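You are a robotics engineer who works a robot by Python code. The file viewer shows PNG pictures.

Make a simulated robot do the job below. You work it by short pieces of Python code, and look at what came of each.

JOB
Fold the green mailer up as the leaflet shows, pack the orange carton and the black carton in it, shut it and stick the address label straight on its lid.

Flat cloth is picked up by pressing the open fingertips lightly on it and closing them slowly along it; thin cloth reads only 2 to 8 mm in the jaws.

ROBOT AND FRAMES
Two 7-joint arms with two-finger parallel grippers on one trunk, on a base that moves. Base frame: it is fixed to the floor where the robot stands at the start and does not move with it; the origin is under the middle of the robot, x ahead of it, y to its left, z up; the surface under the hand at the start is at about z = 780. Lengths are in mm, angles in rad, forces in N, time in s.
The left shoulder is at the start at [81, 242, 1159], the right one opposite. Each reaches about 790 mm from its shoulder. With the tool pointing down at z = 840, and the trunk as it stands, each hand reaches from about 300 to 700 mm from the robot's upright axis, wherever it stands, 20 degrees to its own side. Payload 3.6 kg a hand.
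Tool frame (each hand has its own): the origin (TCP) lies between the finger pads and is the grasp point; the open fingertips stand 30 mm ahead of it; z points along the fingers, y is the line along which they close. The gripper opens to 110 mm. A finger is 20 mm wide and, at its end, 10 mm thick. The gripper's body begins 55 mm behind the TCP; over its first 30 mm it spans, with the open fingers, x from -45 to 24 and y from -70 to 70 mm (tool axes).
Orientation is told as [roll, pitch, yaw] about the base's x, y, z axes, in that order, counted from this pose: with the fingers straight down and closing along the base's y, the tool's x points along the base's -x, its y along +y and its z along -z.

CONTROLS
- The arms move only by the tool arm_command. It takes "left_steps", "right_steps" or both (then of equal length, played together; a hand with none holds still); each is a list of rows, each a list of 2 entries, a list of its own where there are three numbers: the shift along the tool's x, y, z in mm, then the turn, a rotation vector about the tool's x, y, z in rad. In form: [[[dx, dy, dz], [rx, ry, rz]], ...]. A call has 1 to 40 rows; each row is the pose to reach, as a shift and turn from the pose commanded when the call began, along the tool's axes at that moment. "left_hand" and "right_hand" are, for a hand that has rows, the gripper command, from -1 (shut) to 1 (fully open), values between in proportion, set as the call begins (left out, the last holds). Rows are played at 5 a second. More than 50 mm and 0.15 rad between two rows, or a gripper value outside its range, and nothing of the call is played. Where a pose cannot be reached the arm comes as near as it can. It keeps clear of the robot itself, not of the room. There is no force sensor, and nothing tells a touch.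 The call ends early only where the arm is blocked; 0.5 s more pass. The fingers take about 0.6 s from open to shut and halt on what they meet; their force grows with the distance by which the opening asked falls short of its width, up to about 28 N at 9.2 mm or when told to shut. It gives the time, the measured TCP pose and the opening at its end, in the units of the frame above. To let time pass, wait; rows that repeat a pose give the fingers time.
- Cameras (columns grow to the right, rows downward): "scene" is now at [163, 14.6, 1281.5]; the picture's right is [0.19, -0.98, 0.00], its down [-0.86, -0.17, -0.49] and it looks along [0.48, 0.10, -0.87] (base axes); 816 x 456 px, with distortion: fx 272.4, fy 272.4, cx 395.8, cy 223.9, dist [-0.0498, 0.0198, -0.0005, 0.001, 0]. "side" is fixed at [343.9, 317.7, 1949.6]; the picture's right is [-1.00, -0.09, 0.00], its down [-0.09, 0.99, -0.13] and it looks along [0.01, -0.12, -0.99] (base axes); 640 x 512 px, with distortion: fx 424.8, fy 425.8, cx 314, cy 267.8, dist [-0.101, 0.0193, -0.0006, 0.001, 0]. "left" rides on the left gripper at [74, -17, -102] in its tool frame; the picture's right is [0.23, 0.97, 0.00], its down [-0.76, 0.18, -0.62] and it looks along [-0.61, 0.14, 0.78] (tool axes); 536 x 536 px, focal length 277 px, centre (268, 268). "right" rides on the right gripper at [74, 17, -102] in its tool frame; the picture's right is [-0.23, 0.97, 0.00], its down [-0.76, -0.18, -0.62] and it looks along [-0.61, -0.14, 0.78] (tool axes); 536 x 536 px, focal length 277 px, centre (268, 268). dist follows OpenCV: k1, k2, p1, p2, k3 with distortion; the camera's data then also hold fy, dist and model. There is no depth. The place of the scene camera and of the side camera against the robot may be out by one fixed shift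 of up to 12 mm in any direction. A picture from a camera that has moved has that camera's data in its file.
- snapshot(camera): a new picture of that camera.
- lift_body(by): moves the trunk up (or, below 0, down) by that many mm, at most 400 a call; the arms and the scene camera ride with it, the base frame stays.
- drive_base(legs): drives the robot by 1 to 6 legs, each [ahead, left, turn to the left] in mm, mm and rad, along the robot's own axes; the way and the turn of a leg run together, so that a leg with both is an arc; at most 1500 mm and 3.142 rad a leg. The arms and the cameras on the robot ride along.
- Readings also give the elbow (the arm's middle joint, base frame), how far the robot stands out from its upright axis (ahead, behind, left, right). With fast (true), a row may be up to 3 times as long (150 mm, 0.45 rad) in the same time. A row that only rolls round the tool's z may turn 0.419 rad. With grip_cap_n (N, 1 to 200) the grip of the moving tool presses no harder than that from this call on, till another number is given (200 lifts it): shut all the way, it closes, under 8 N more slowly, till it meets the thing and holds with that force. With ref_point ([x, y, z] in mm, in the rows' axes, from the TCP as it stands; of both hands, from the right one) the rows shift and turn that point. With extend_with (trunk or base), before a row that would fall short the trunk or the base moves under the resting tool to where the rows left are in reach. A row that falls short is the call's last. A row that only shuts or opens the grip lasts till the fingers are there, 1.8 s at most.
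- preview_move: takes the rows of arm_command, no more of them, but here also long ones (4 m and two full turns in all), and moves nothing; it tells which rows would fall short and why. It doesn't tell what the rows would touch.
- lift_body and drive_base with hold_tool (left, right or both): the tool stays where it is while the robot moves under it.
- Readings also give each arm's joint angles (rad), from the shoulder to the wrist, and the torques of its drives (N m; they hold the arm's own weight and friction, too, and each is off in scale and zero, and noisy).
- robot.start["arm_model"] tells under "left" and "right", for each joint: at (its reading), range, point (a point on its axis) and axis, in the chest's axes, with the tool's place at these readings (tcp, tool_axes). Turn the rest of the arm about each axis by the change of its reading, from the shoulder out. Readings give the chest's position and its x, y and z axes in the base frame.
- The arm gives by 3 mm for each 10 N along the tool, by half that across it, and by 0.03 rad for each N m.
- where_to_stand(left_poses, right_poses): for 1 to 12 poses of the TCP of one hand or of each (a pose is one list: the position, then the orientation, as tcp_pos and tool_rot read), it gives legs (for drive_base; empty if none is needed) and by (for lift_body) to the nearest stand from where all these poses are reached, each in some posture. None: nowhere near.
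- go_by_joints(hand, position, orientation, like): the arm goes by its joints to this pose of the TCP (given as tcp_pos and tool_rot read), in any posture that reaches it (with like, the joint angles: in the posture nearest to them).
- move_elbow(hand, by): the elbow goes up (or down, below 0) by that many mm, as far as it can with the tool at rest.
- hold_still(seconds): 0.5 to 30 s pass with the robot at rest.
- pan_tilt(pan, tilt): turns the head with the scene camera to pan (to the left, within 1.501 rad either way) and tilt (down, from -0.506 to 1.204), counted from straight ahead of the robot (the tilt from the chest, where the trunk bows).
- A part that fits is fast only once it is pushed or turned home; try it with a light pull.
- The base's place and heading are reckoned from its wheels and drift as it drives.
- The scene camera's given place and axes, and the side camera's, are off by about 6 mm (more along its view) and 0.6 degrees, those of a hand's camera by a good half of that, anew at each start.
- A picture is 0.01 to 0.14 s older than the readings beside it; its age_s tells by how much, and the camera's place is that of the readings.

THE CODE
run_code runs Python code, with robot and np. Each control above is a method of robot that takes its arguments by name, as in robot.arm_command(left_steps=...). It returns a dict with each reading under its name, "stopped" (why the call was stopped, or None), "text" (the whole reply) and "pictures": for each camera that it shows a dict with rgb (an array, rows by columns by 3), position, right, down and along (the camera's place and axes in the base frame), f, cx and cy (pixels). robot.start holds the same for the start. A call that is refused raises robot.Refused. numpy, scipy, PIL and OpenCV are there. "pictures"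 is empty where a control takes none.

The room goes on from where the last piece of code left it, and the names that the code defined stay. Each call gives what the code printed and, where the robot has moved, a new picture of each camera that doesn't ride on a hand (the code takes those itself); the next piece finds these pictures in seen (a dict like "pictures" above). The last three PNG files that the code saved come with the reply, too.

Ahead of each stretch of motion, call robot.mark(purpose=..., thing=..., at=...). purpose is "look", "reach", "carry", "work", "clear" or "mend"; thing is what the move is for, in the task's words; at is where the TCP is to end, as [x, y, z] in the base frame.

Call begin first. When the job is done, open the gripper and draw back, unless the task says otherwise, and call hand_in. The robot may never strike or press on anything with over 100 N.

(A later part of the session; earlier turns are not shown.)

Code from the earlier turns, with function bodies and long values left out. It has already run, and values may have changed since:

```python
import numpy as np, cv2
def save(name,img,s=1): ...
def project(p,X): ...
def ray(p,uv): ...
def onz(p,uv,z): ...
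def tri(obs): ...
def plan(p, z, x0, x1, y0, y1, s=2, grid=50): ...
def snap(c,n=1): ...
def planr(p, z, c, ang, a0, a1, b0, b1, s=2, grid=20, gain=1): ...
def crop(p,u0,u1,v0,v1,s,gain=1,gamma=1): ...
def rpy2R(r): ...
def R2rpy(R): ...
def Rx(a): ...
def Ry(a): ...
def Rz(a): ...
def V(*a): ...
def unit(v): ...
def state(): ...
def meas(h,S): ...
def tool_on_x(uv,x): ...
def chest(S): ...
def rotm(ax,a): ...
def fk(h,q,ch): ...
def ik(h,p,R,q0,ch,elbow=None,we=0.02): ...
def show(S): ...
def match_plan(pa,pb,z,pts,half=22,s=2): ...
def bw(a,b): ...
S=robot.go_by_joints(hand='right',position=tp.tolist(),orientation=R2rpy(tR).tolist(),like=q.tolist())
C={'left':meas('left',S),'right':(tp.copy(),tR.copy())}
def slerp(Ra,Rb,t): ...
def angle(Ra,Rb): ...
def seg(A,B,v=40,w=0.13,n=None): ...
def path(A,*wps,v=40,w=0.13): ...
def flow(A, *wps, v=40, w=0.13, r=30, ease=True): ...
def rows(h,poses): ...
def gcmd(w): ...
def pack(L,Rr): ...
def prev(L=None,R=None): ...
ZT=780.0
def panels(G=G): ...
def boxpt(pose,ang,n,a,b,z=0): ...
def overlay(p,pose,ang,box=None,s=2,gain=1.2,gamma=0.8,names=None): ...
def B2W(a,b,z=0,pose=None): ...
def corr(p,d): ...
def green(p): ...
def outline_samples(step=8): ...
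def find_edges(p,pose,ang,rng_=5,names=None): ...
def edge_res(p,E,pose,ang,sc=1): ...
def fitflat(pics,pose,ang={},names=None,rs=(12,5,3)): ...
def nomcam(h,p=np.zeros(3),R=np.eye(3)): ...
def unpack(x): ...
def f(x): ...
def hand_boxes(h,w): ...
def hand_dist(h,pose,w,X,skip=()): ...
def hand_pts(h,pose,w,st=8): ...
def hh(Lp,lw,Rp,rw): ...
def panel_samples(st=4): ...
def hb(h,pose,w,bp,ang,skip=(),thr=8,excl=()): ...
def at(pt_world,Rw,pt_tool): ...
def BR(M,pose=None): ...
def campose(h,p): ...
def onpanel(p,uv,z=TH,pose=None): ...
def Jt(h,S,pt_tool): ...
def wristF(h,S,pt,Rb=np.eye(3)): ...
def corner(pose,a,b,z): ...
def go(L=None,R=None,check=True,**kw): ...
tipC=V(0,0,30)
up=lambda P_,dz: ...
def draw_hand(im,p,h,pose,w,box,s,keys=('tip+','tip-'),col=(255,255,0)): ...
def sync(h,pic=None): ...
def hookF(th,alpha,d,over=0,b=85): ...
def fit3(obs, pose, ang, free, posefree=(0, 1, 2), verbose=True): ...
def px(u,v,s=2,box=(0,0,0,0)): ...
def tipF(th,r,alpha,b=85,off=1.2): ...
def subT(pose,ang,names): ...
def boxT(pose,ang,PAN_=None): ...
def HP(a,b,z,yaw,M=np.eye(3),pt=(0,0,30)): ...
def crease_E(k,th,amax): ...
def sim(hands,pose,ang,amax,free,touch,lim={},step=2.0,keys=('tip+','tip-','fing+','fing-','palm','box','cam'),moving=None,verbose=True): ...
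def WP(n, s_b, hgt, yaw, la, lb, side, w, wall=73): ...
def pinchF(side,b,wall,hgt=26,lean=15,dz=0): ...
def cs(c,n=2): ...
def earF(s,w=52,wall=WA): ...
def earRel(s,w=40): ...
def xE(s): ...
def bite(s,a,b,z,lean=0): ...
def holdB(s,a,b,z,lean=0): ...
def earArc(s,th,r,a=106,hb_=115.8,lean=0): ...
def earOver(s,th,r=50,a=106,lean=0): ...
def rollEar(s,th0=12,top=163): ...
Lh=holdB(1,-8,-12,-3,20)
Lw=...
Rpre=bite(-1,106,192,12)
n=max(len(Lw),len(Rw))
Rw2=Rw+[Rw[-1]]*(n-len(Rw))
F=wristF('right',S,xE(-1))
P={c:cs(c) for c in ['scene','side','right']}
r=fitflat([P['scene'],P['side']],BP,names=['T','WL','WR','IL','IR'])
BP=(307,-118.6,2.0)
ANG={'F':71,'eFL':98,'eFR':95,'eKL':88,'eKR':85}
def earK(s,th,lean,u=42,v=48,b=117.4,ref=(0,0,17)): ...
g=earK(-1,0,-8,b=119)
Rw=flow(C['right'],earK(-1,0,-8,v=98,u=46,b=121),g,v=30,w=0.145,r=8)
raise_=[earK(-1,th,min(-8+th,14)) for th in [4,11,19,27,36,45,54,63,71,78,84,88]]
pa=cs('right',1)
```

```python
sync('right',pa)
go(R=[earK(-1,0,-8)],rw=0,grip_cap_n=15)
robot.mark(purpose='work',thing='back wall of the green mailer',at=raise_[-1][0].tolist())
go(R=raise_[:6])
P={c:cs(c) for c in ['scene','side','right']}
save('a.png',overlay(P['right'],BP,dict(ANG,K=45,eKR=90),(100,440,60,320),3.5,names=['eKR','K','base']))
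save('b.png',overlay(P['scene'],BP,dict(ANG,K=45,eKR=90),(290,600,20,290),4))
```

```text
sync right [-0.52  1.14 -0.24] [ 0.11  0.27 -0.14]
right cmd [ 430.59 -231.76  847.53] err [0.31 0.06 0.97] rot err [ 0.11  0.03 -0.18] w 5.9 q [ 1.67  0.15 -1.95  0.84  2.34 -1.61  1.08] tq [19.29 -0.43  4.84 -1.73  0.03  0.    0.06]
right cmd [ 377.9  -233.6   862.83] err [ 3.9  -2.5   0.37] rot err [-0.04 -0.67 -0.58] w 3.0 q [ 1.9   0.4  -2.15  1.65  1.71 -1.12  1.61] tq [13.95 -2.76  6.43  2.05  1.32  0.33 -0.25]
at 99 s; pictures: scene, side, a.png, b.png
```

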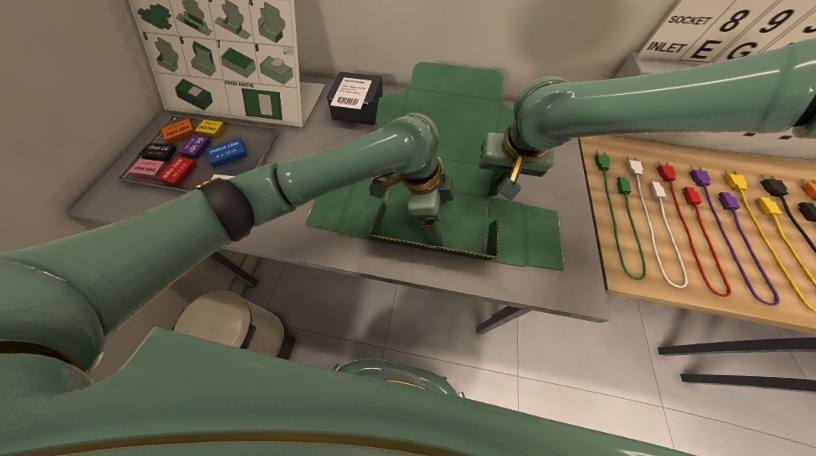

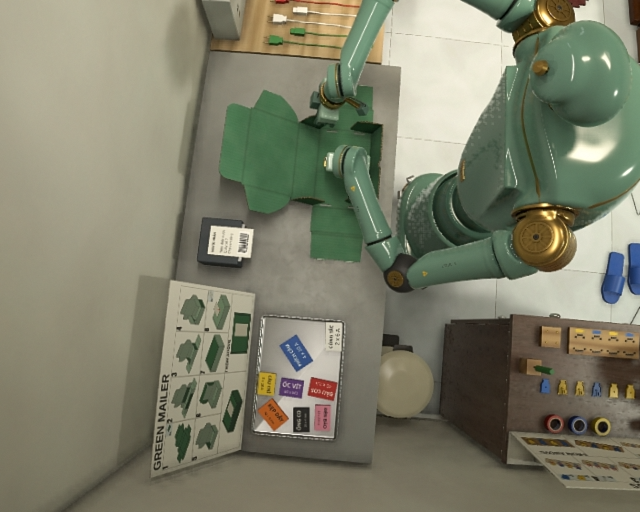

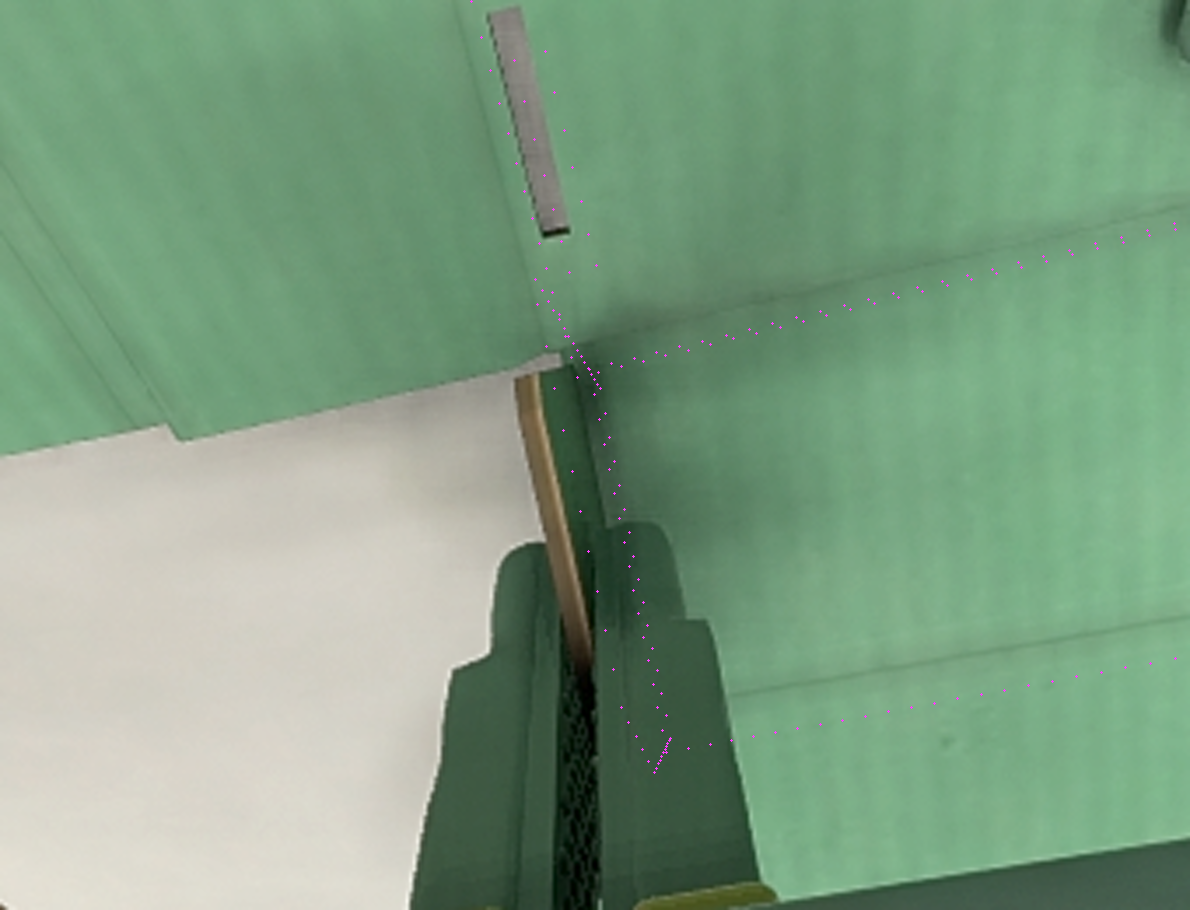

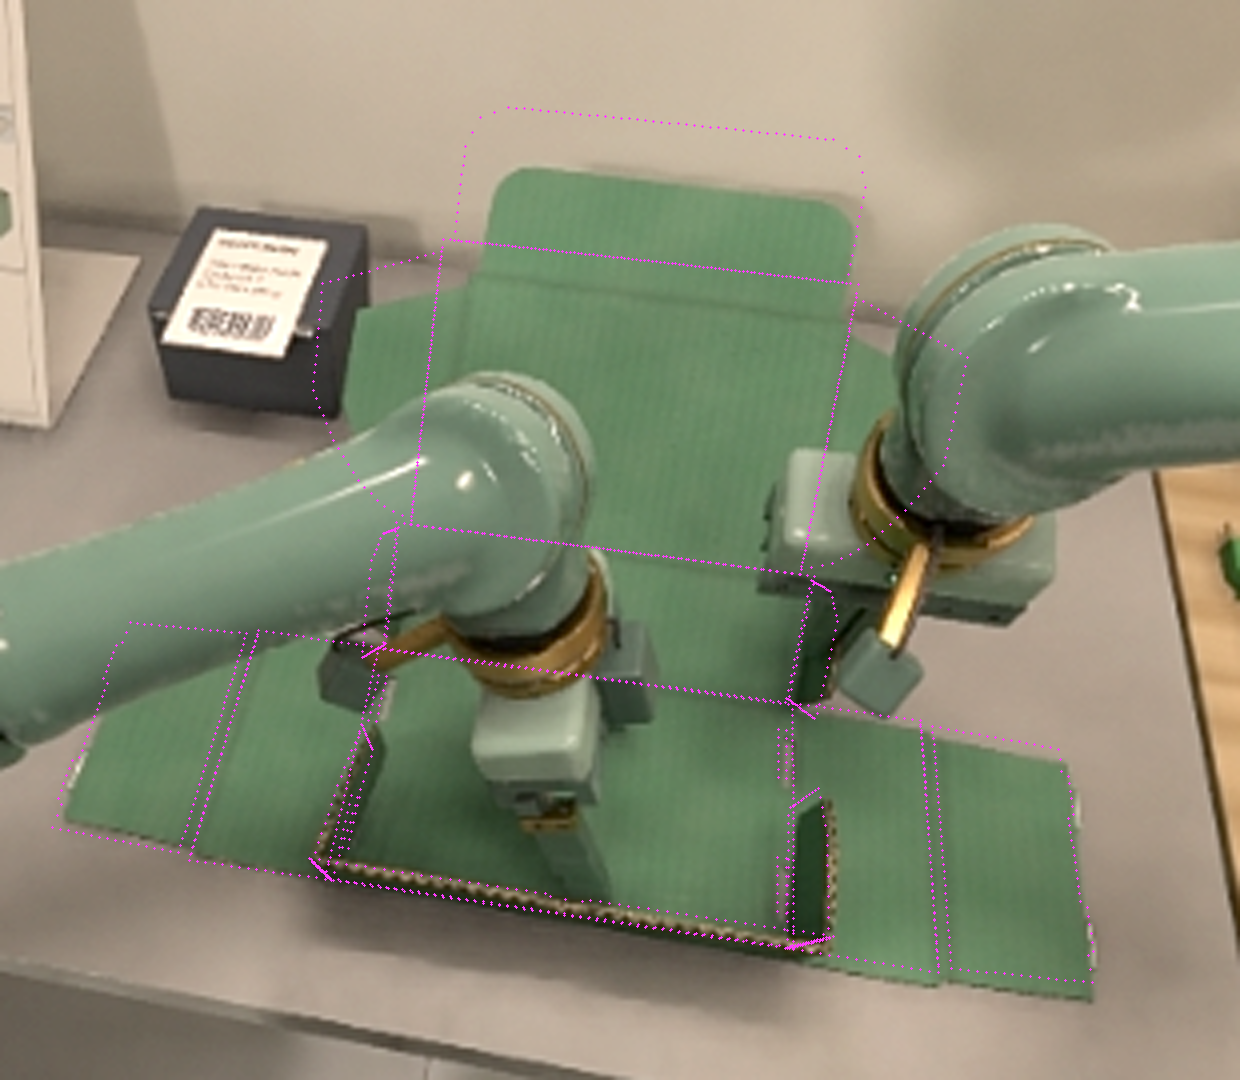

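```python
r=fitflat([P['scene'],P['side']],(305,-121,0.8),names=['IL','IR']); print(r); BP=tuple(r[0])
b1=(100,440,60,320); b2=(290,600,20,290)
pr=P['right']; ps=P['scene']
po,an=fit3([(pr,px(529,121,3.5,b1),'base',(40.3,-112.4)),(pr,px(178,440,3.5,b1),'OR',(76.2,-189.8)),(pr,px(537,376,3.5,b1),'eKR',(79,-183,0)),(ps,px(462,280,4,b2),'lid',(294.2,108)),(ps,px(852,320,4,b2),'lid',(294.2,-108))],BP,dict(ANG,K=33,eKR=90),['K','lid','eKR'])
def W2B(X,pose=None):
    pose=pose or BP; return Rz(-pose[2])@(np.asarray(X)-V(pose[0],pose[1],ZT))
Rm=campose('right',pr)
for ref in [(0,0,30),(0,0,17)]:
    q=W2B(Rm[0]+Rm[1]@V(*ref),po); t=np.radians(an['K']); d=V(q[0]-75.2,q[2]-2.7)
    print(ref,q,'u,v',d@V(np.cos(t),np.sin(t)),d@V(-np.sin(t),np.cos(t)))
print(wristF('right',S,(0,0,17)))
```

```text
(array([ 305.18, -121.98,    0.36]), [32, 26], 0.37203171219460973)
[ 301.73 -120.62    0.92] {'F': 71.0, 'eFL': 98.0, 'eFR': 95.0, 'eKL': 88.0, 'eKR': 90.8, 'K': 31.3, 'lid': 1.7} res [-0.1  0.5 -0.3 -0.8  0.   0.  -0.5 -1.6 -1.6  0.4]
(0, 0, 30) [  85.29 -115.54   53.94] u,v 35.234834571803276 38.55168149968084
(0, 0, 17) [  82.01 -115.55   66.52] u,v 38.96501128753941 51.00553872331844
[-7.96  1.38]
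at 99 s; pictures: none, as the robot has not moved
```

```python
BP=(302.5,-121,0.8)
ths=[40,48,56,64,72,79,85]
Rw=[earK(-1,th,14+18*(i+1)/len(ths),u=39,v=51,b=116.5) for i,th in enumerate(ths)]
print(hh(C['left'],90,Rw[-1],3),hb('right',Rw[-1],3,BP,dict(ANG,K=85,eKR=90),thr=15,excl=['eKR']))
robot.mark(purpose='work',thing='back wall of the green mailer',at=Rw[-1][0].tolist())
go(R=[Rw[0]],grip_cap_n=10) if False else None
go([up(C['left'],-2.5)],Rw,grip_cap_n=10)
P={c:cs(c) for c in ['scene','side','right']}
r=fitflat([P['scene'],P['side']],BP,names=['IL','IR']); print(r); print(wristF('right',S,(0,0,17)))
save('a.png',overlay(P['right'],BP,dict(ANG,K=78,eKR=90),(100,440,60,320),3.5,names=['eKR','K','base']))
save('b.png',overlay(P['scene'],BP,dict(ANG,K=78,eKR=90),(290,600,20,290),4))
```

```text
(31.3, 'palm') []
left cmd [ 299.65 -122.55  802.69] err [-0.95 -1.95 11.81] rot err [-0.34 -0.01 -0.77] w 89.8 q [ 0.98  0.27 -1.11  1.61  1.53 -1.72  0.07] tq [ 8.38  3.41  1.08 -1.87 -1.14 -1.14  0.15]
right cmd [ 322.91 -237.23  840.41] err [ 0.99 -0.87  4.49] rot err [ 0.21 -0.83  0.3 ] w 3.0 q [ 1.81  0.48 -2.22  2.03  1.04 -1.29  2.28] tq [10.36 -1.01  3.76  1.46  0.89  0.34 -0.02]
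(array([ 304.94, -121.78,    0.21]), [24, 34], 0.44593534097089427)
[-5.46 -1.55]
at 101 s; pictures: scene, side, a.png, b.png
```

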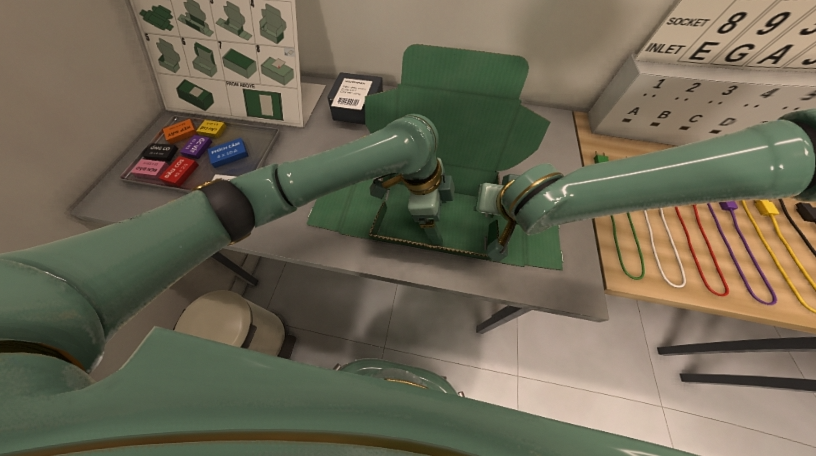

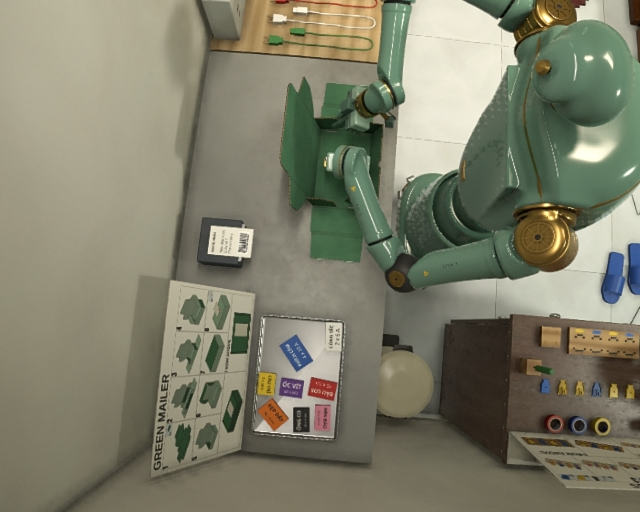

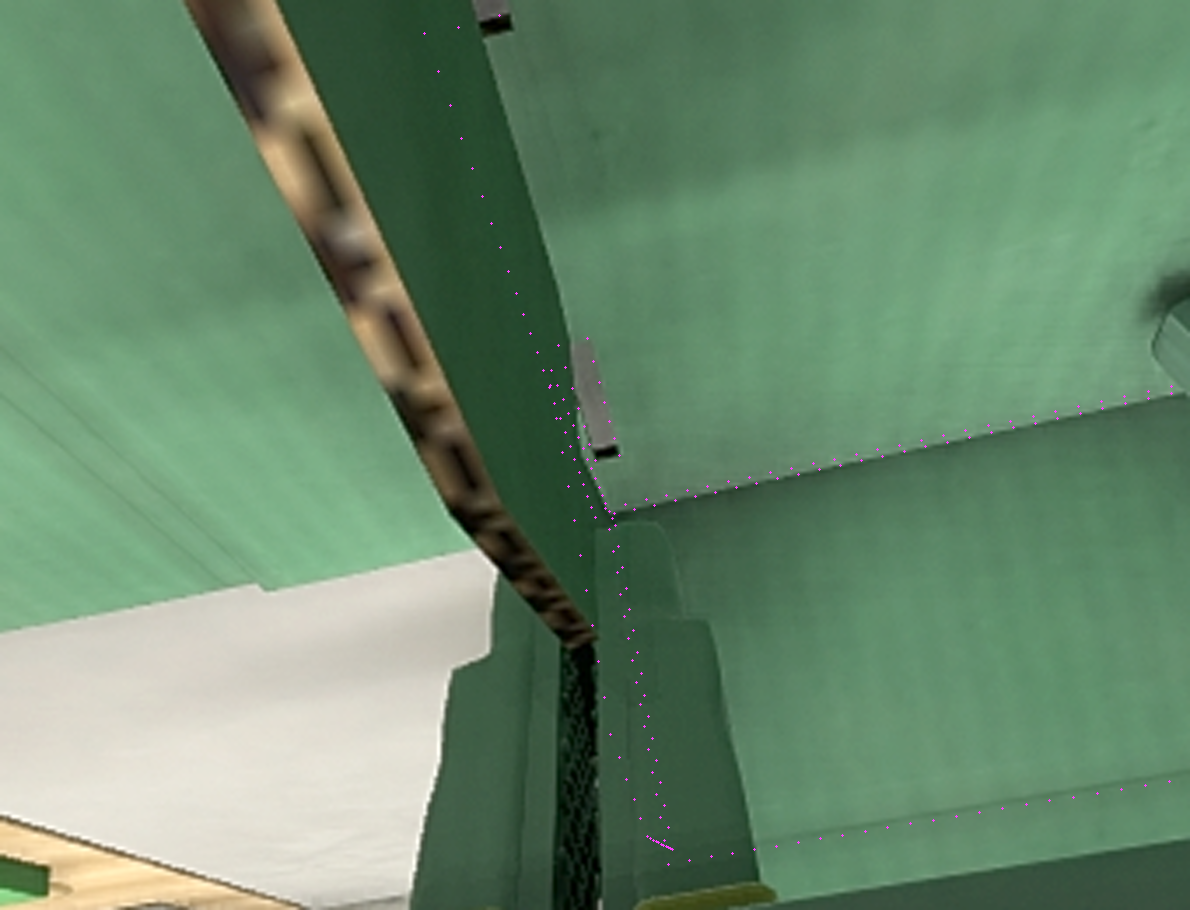

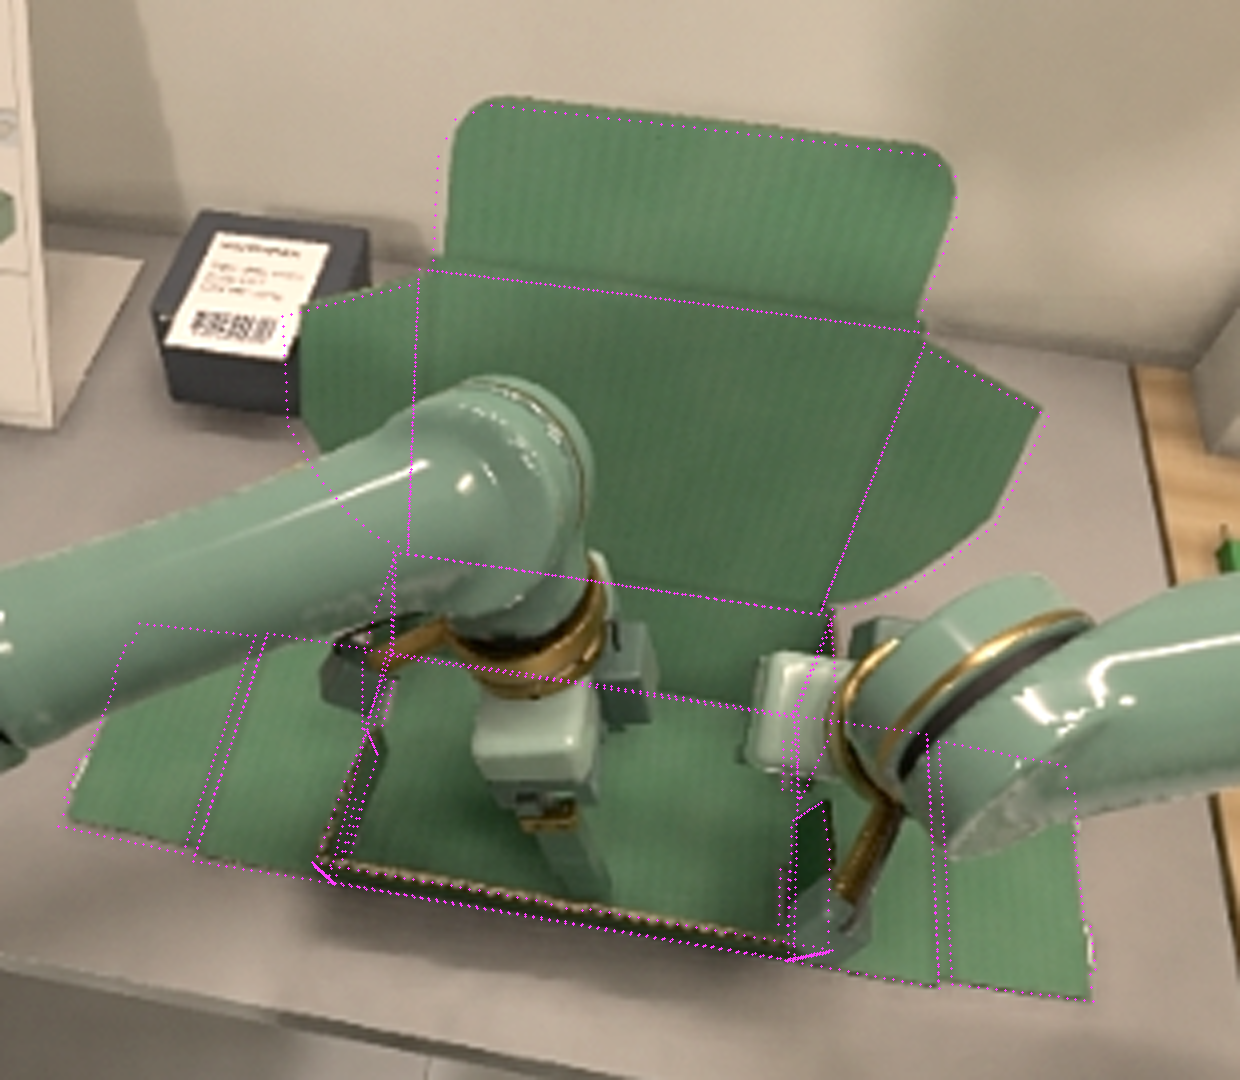

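```python
pr=P['right']; ps=P['scene']
po,an=fit3([(pr,px(264,590,3.5,b1),'OR',(76.2,-189.8)),(pr,px(607,447,3.5,b1),'base',(56,-112.4)),(ps,px(432,258,4,b2),'lid',(294.2,108)),(ps,px(922,323,4,b2),'lid',(294.2,-108)),(ps,px(1042,408,4,b2),'WR',(266.2,-170)),(ps,px(300,307,4,b2),'WL',(266.2,170)),(ps,px(68,818,4,b2),'IL',(-69.5,265.8)),(ps,px(1091,999,4,b2),'IR',(-69.5,-265.8))],BP,dict(ANG,K=76,eKR=90),['K'])
BP=(303.3,-121.4,0.5)
Rm=campose('right',pr)
for ref in [(0,0,30),(0,0,17)]:
    q=W2B(Rm[0]+Rm[1]@V(*ref),po); t=np.radians(an['K']); d=V(q[0]-75.2,q[2]-2.7)
    print(ref,q,'u,v',d@V(np.cos(t),np.sin(t)),d@V(-np.sin(t),np.cos(t)))
Rw=[earK(-1,th,32,u=39,v=51,b=116.5) for th in [91,95,97.5]]
go(R=Rw)
P={c:cs(c) for c in ['scene','side','right']}
save('a.png',overlay(P['side'],BP,dict(ANG,K=88,eKR=90),(250,410,70,270),5))
save('b.png',overlay(P['scene'],BP,dict(ANG,K=88,eKR=90),(290,600,20,290),4))
```

```text
[ 303.08 -120.53    0.27] {'F': 71.0, 'eFL': 98.0, 'eFR': 95.0, 'eKL': 88.0, 'eKR': 90.0, 'K': 74.7} res [-0.3 -0.4 -0.   2.6 -1.5 -0.4  0.9 -0.3  0.7 -0.4 -2.2 -0.8 -2.4  0.6  0.   1.2]
(0, 0, 30) [  36.66 -116.25   38.53] u,v 24.411527829831755 46.616400088412846
(0, 0, 17) [  29.65 -116.4    49.48] u,v 33.13227420927618 56.25660384248064
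right cmd [ 314.85 -237.8   829.13] err [-0.55  0.4   4.17] rot err [ 0.25 -0.83  0.34] w 3.0 q [ 1.74  0.5  -2.17  2.05  1.02 -1.36  2.29] tq [10.43 -0.2   3.83  0.4   0.64  0.31  0.04]
at 102 s; pictures: scene, side, a.png, b.png
```

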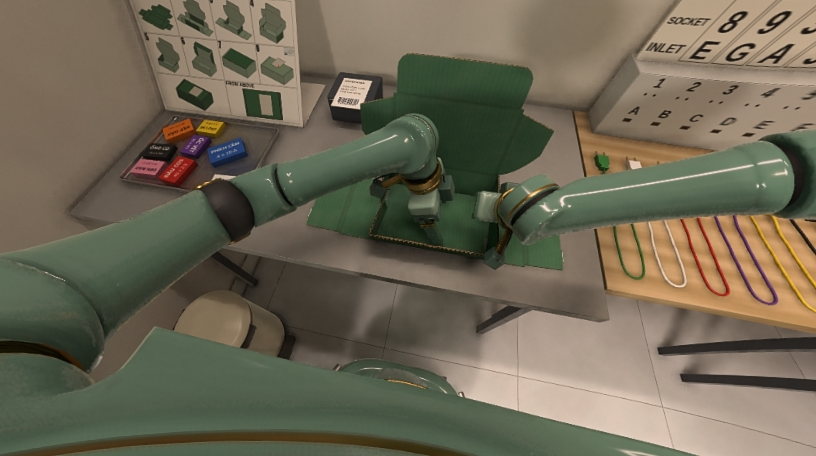

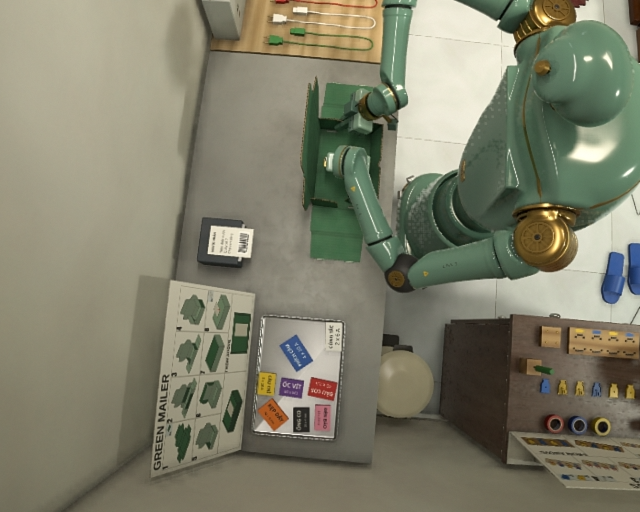

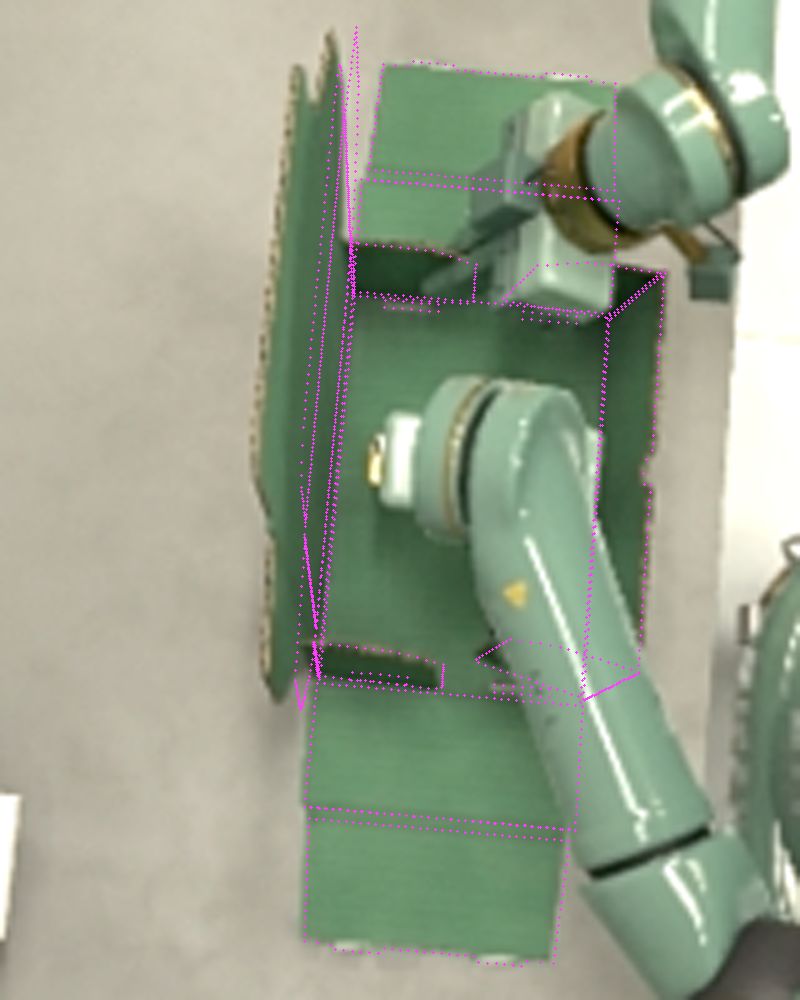

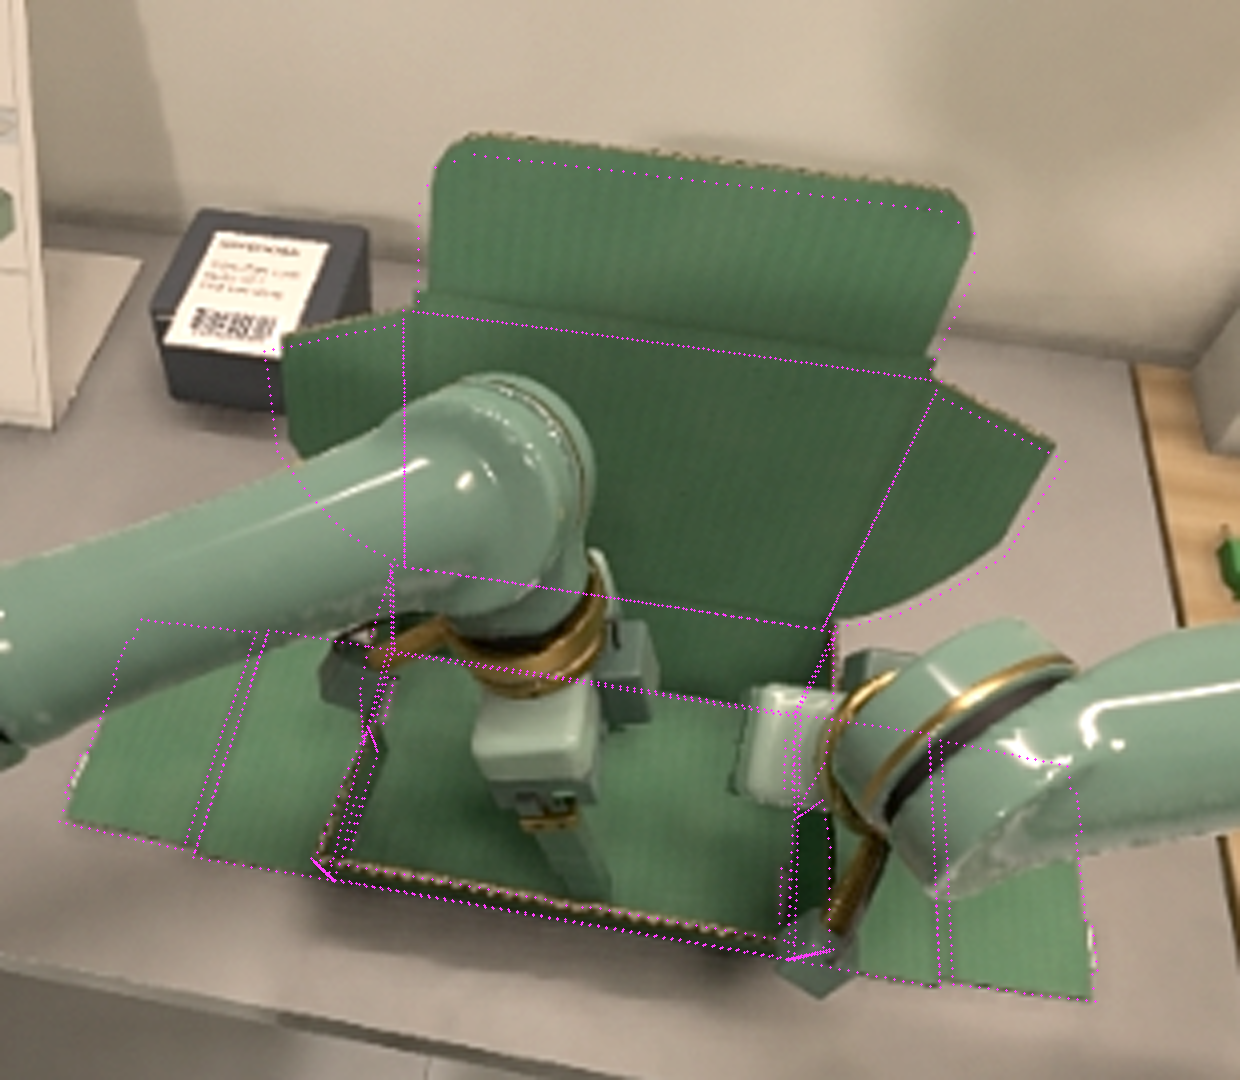

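```python
def rot_about(P_,M,c): return (c+M@(P_[0]-c),M@P_[1])
def BM(M): return Rz(BP[2])@M@Rz(-BP[2])
Rr=rot_about(C['right'],BM(Ry(-2)),B2W(75.2,0,2.7))
robot.mark(purpose='work',thing='back wall of the green mailer',at=Rr[0].tolist())
go(R=[C['right'],Rr],rw=0,grip_cap_n=200)
ANG.update(K=86.5,eKR=90,lid=-0.7)
def deep(s,z,a=36,b=117.3,lean=15): return at(B2W(a-max(z,0)*np.tan(np.radians(lean)),s*b,z),BR(Ry(-lean)),tipC)
Lw=flow(C['left'],holdB(1,-8,0,55,14),at(B2W(0,70,100),BR(Ry(-8)@Rz(-40)),tipC),deep(1,92),deep(1,45),v=38,w=0.145,r=14)
print([(hb('left',p,90 if i<2 else 34,BP,ANG,thr=5,excl=['base']),hh(p,90 if i<2 else 34,C['right'],3)[0]) for i,p in enumerate(Lw)])
robot.mark(purpose='reach',thing='back left ear of the green mailer',at=deep(1,0)[0].tolist())
go(Lw[:2],grip_cap_n=200)
go(Lw[2:],lw=34)
P={c:cs(c) for c in ['scene','side','left']}
r=fitflat([P['scene'],P['side']],BP,names=['IL','IR']); print(r)
save('a.png',overlay(P['side'],BP,ANG,(250,410,70,270),5))
save('b.png',overlay(P['left'],BP,ANG,(100,440,60,320),3.5))
```

```text
right cmd [ 313.27 -237.82  826.84] err [-0.47  1.12  3.56] rot err [ 0.24 -0.72  0.29] w 2.1 q [ 1.73  0.5  -2.17  2.06  0.98 -1.4   2.34] tq [11.57 -0.4   3.9   0.2   0.67  0.08  0.11]
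[([], 32.5), ([], 35.4), ([], 41.1), ([], 48.7), ([], 57.8), ([], 61.0), ([], 64.2), ([], 69.5), ([], 77.1), ([], 86.4), ([], 97.2), ([], 106.6), ([], 113.2), ([], 113.8), ([], 113.8)]
left cmd [ 295.45 -110.09  867.1 ] err [ 1.95 -0.21  0.9 ] rot err [ 0.03 -0.17 -0.21] w 90.1 q [ 1.15  0.29 -1.18  1.71  1.71 -1.94  0.36] tq [15.25 -1.36  4.48  4.75  0.04  0.23 -0.03]
left cmd [318.45  -3.96 853.98] err [0.65 1.36 2.12] rot err [ 0.06 -0.07  0.03] w 34.1 q [ 1.26  0.55 -1.38  1.9   1.52 -1.91  1.91] tq [14.53  0.89  4.88  4.17 -0.19 -0.03  0.06]
(array([ 305.  , -122.66,    0.21]), [30, 28], 0.3804273208864296)
at 107 s; pictures: scene, side, a.png, b.png
```

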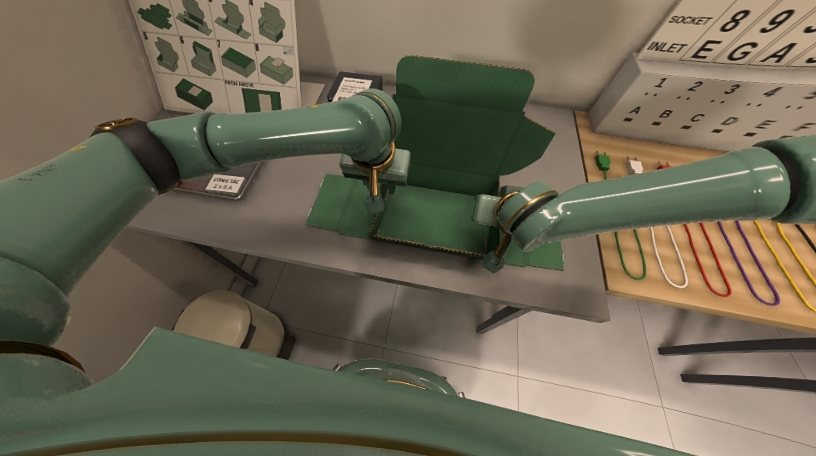

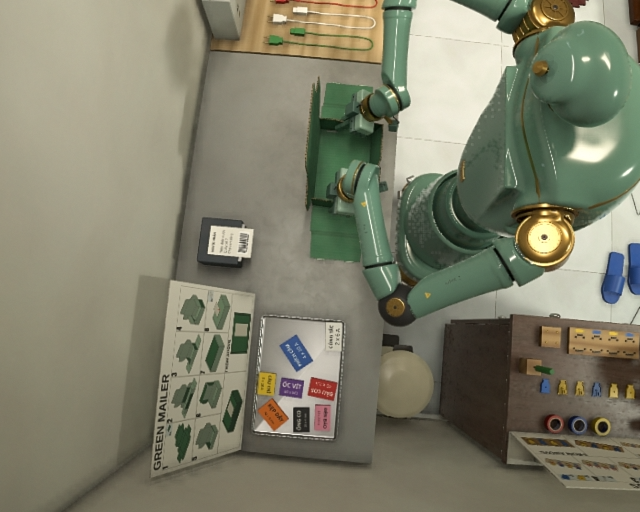

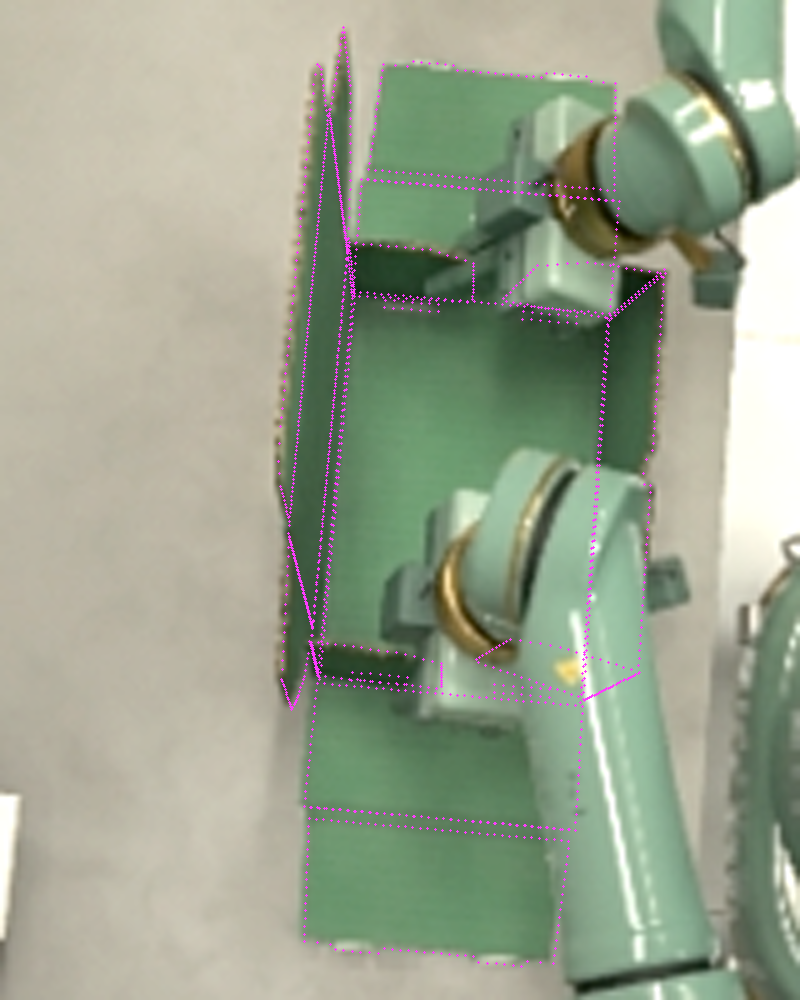

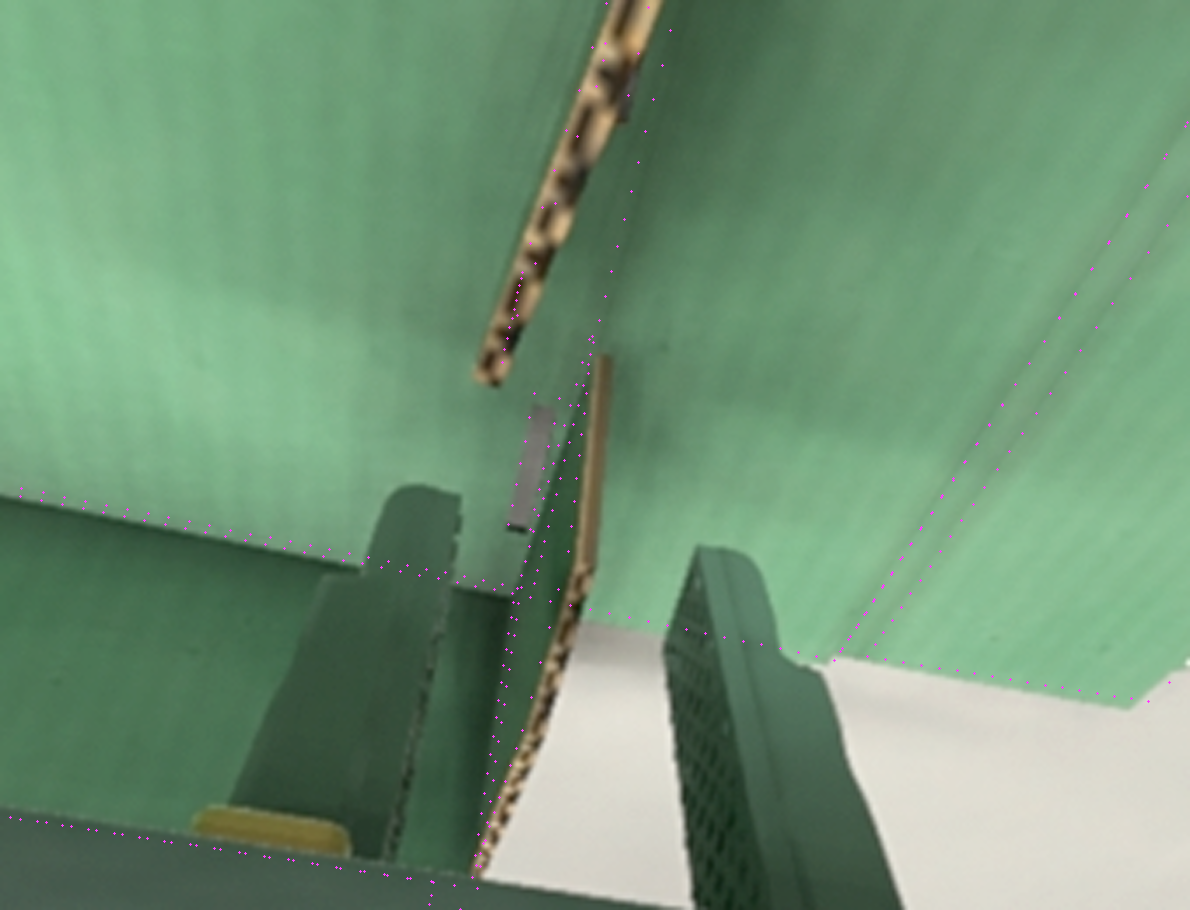

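```python
TH=2.7; PS=panel_samples(2.5)
for n in PS: PS[n][:,2]=-TH/2
BP=(304.3,-122,0.3)
sync('left',P['left'])
go(flow(C['left'],deep(1,6.3,b=116.5),v=22))
go([C['left']],lw=0)
Lh=up(C['left'],-8)
Rpre=bite(-1,0,272,12)
back=lambda P_,d:(P_[0]-P_[1][:,2]*d,P_[1])
Rw=flow(C['right'],(back(C['right'],30)[0]+V(8,0,18),C['right'][1]),at(B2W(10,-150,96),BR(Ry(-15)@Rz(25)),tipC),bite(-1,0,262,50),Rpre,v=36,w=0.145,r=16)
print([(hb('right',p,26,BP,ANG,thr=4)) for p in Rw])
robot.mark(purpose='reach',thing='right side wall of the green mailer',at=Rpre[0].tolist())
go([seg(C['left'],Lh,n=2)[0],Lh],[C['right'],C['right']]+Rw[:4],rw=26)
go(R=Rw[4:],rw=0)
P={c:cs(c) for c in ['scene','side','right']}
r=fitflat([P['scene'],P['side']],BP,names=['IL','IR']); print(r)
save('a.png',overlay(P['side'],BP,ANG,(250,410,70,270),5))
save('b.png',overlay(P['right'],BP,ANG,(100,440,60,320),3.5))
save('c.png',overlay(P['scene'],BP,ANG,(290,600,20,290),4))
```

```text
sync left [0.76 1.62 1.75] [0.11 0.   0.03]
left cmd [330.24  -5.36 815.28] err [ 1.06 -1.84 -0.28] rot err [ 0.06 -0.07  0.12] w 34.1 q [ 1.18  0.51 -1.38  1.78  1.39 -1.8   1.81] tq [15.08  0.39  4.67  4.76 -0.22  0.03  0.04]
left cmd [330.24  -5.36 815.28] err [-0.04  0.36  0.72] rot err [ 0.06 -0.07  0.23] w 2.1 q [ 1.18  0.51 -1.38  1.79  1.4  -1.8   1.81] tq [15.82 -0.6   4.49  4.63 -0.17  0.06  0.01]
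[[], [], [], [], [], [], [], [], [], [], [], [], [], [], []]
left cmd [330.24  -5.36 807.28] err [ 0.76 -2.94  6.22] rot err [ 0.06 -1.16  0.35] w 2.1 q [ 1.18  0.51 -1.38  1.79  1.36 -1.8   1.82] tq [ 8.84  0.7   1.89  1.46  0.4   0.54 -0.05]
right cmd [ 306.58 -263.01  895.68] err [ 2.12  0.21 -1.58] rot err [0.11 0.02 0.02] w 26.1 q [ 1.99  0.61 -2.15  2.09  1.48 -1.24  1.63] tq [13.45 -1.57  6.3  -0.9  -0.31 -0.1   0.04]
right cmd [ 305.78 -404.    822.  ] err [1.42 2.1  0.9 ] rot err [-0.06 -0.    0.17] w 0.0 q [ 1.8   0.88 -2.13  1.78  1.84 -1.25 -0.33] tq [13.49 -1.1   6.46 -0.24 -0.05  0.03  0.09]
(array([ 304.82, -122.63,   -0.34]), [40, 32], 0.39325210900082486)
at 114 s; pictures: scene, side, a.png, b.png, c.png
```

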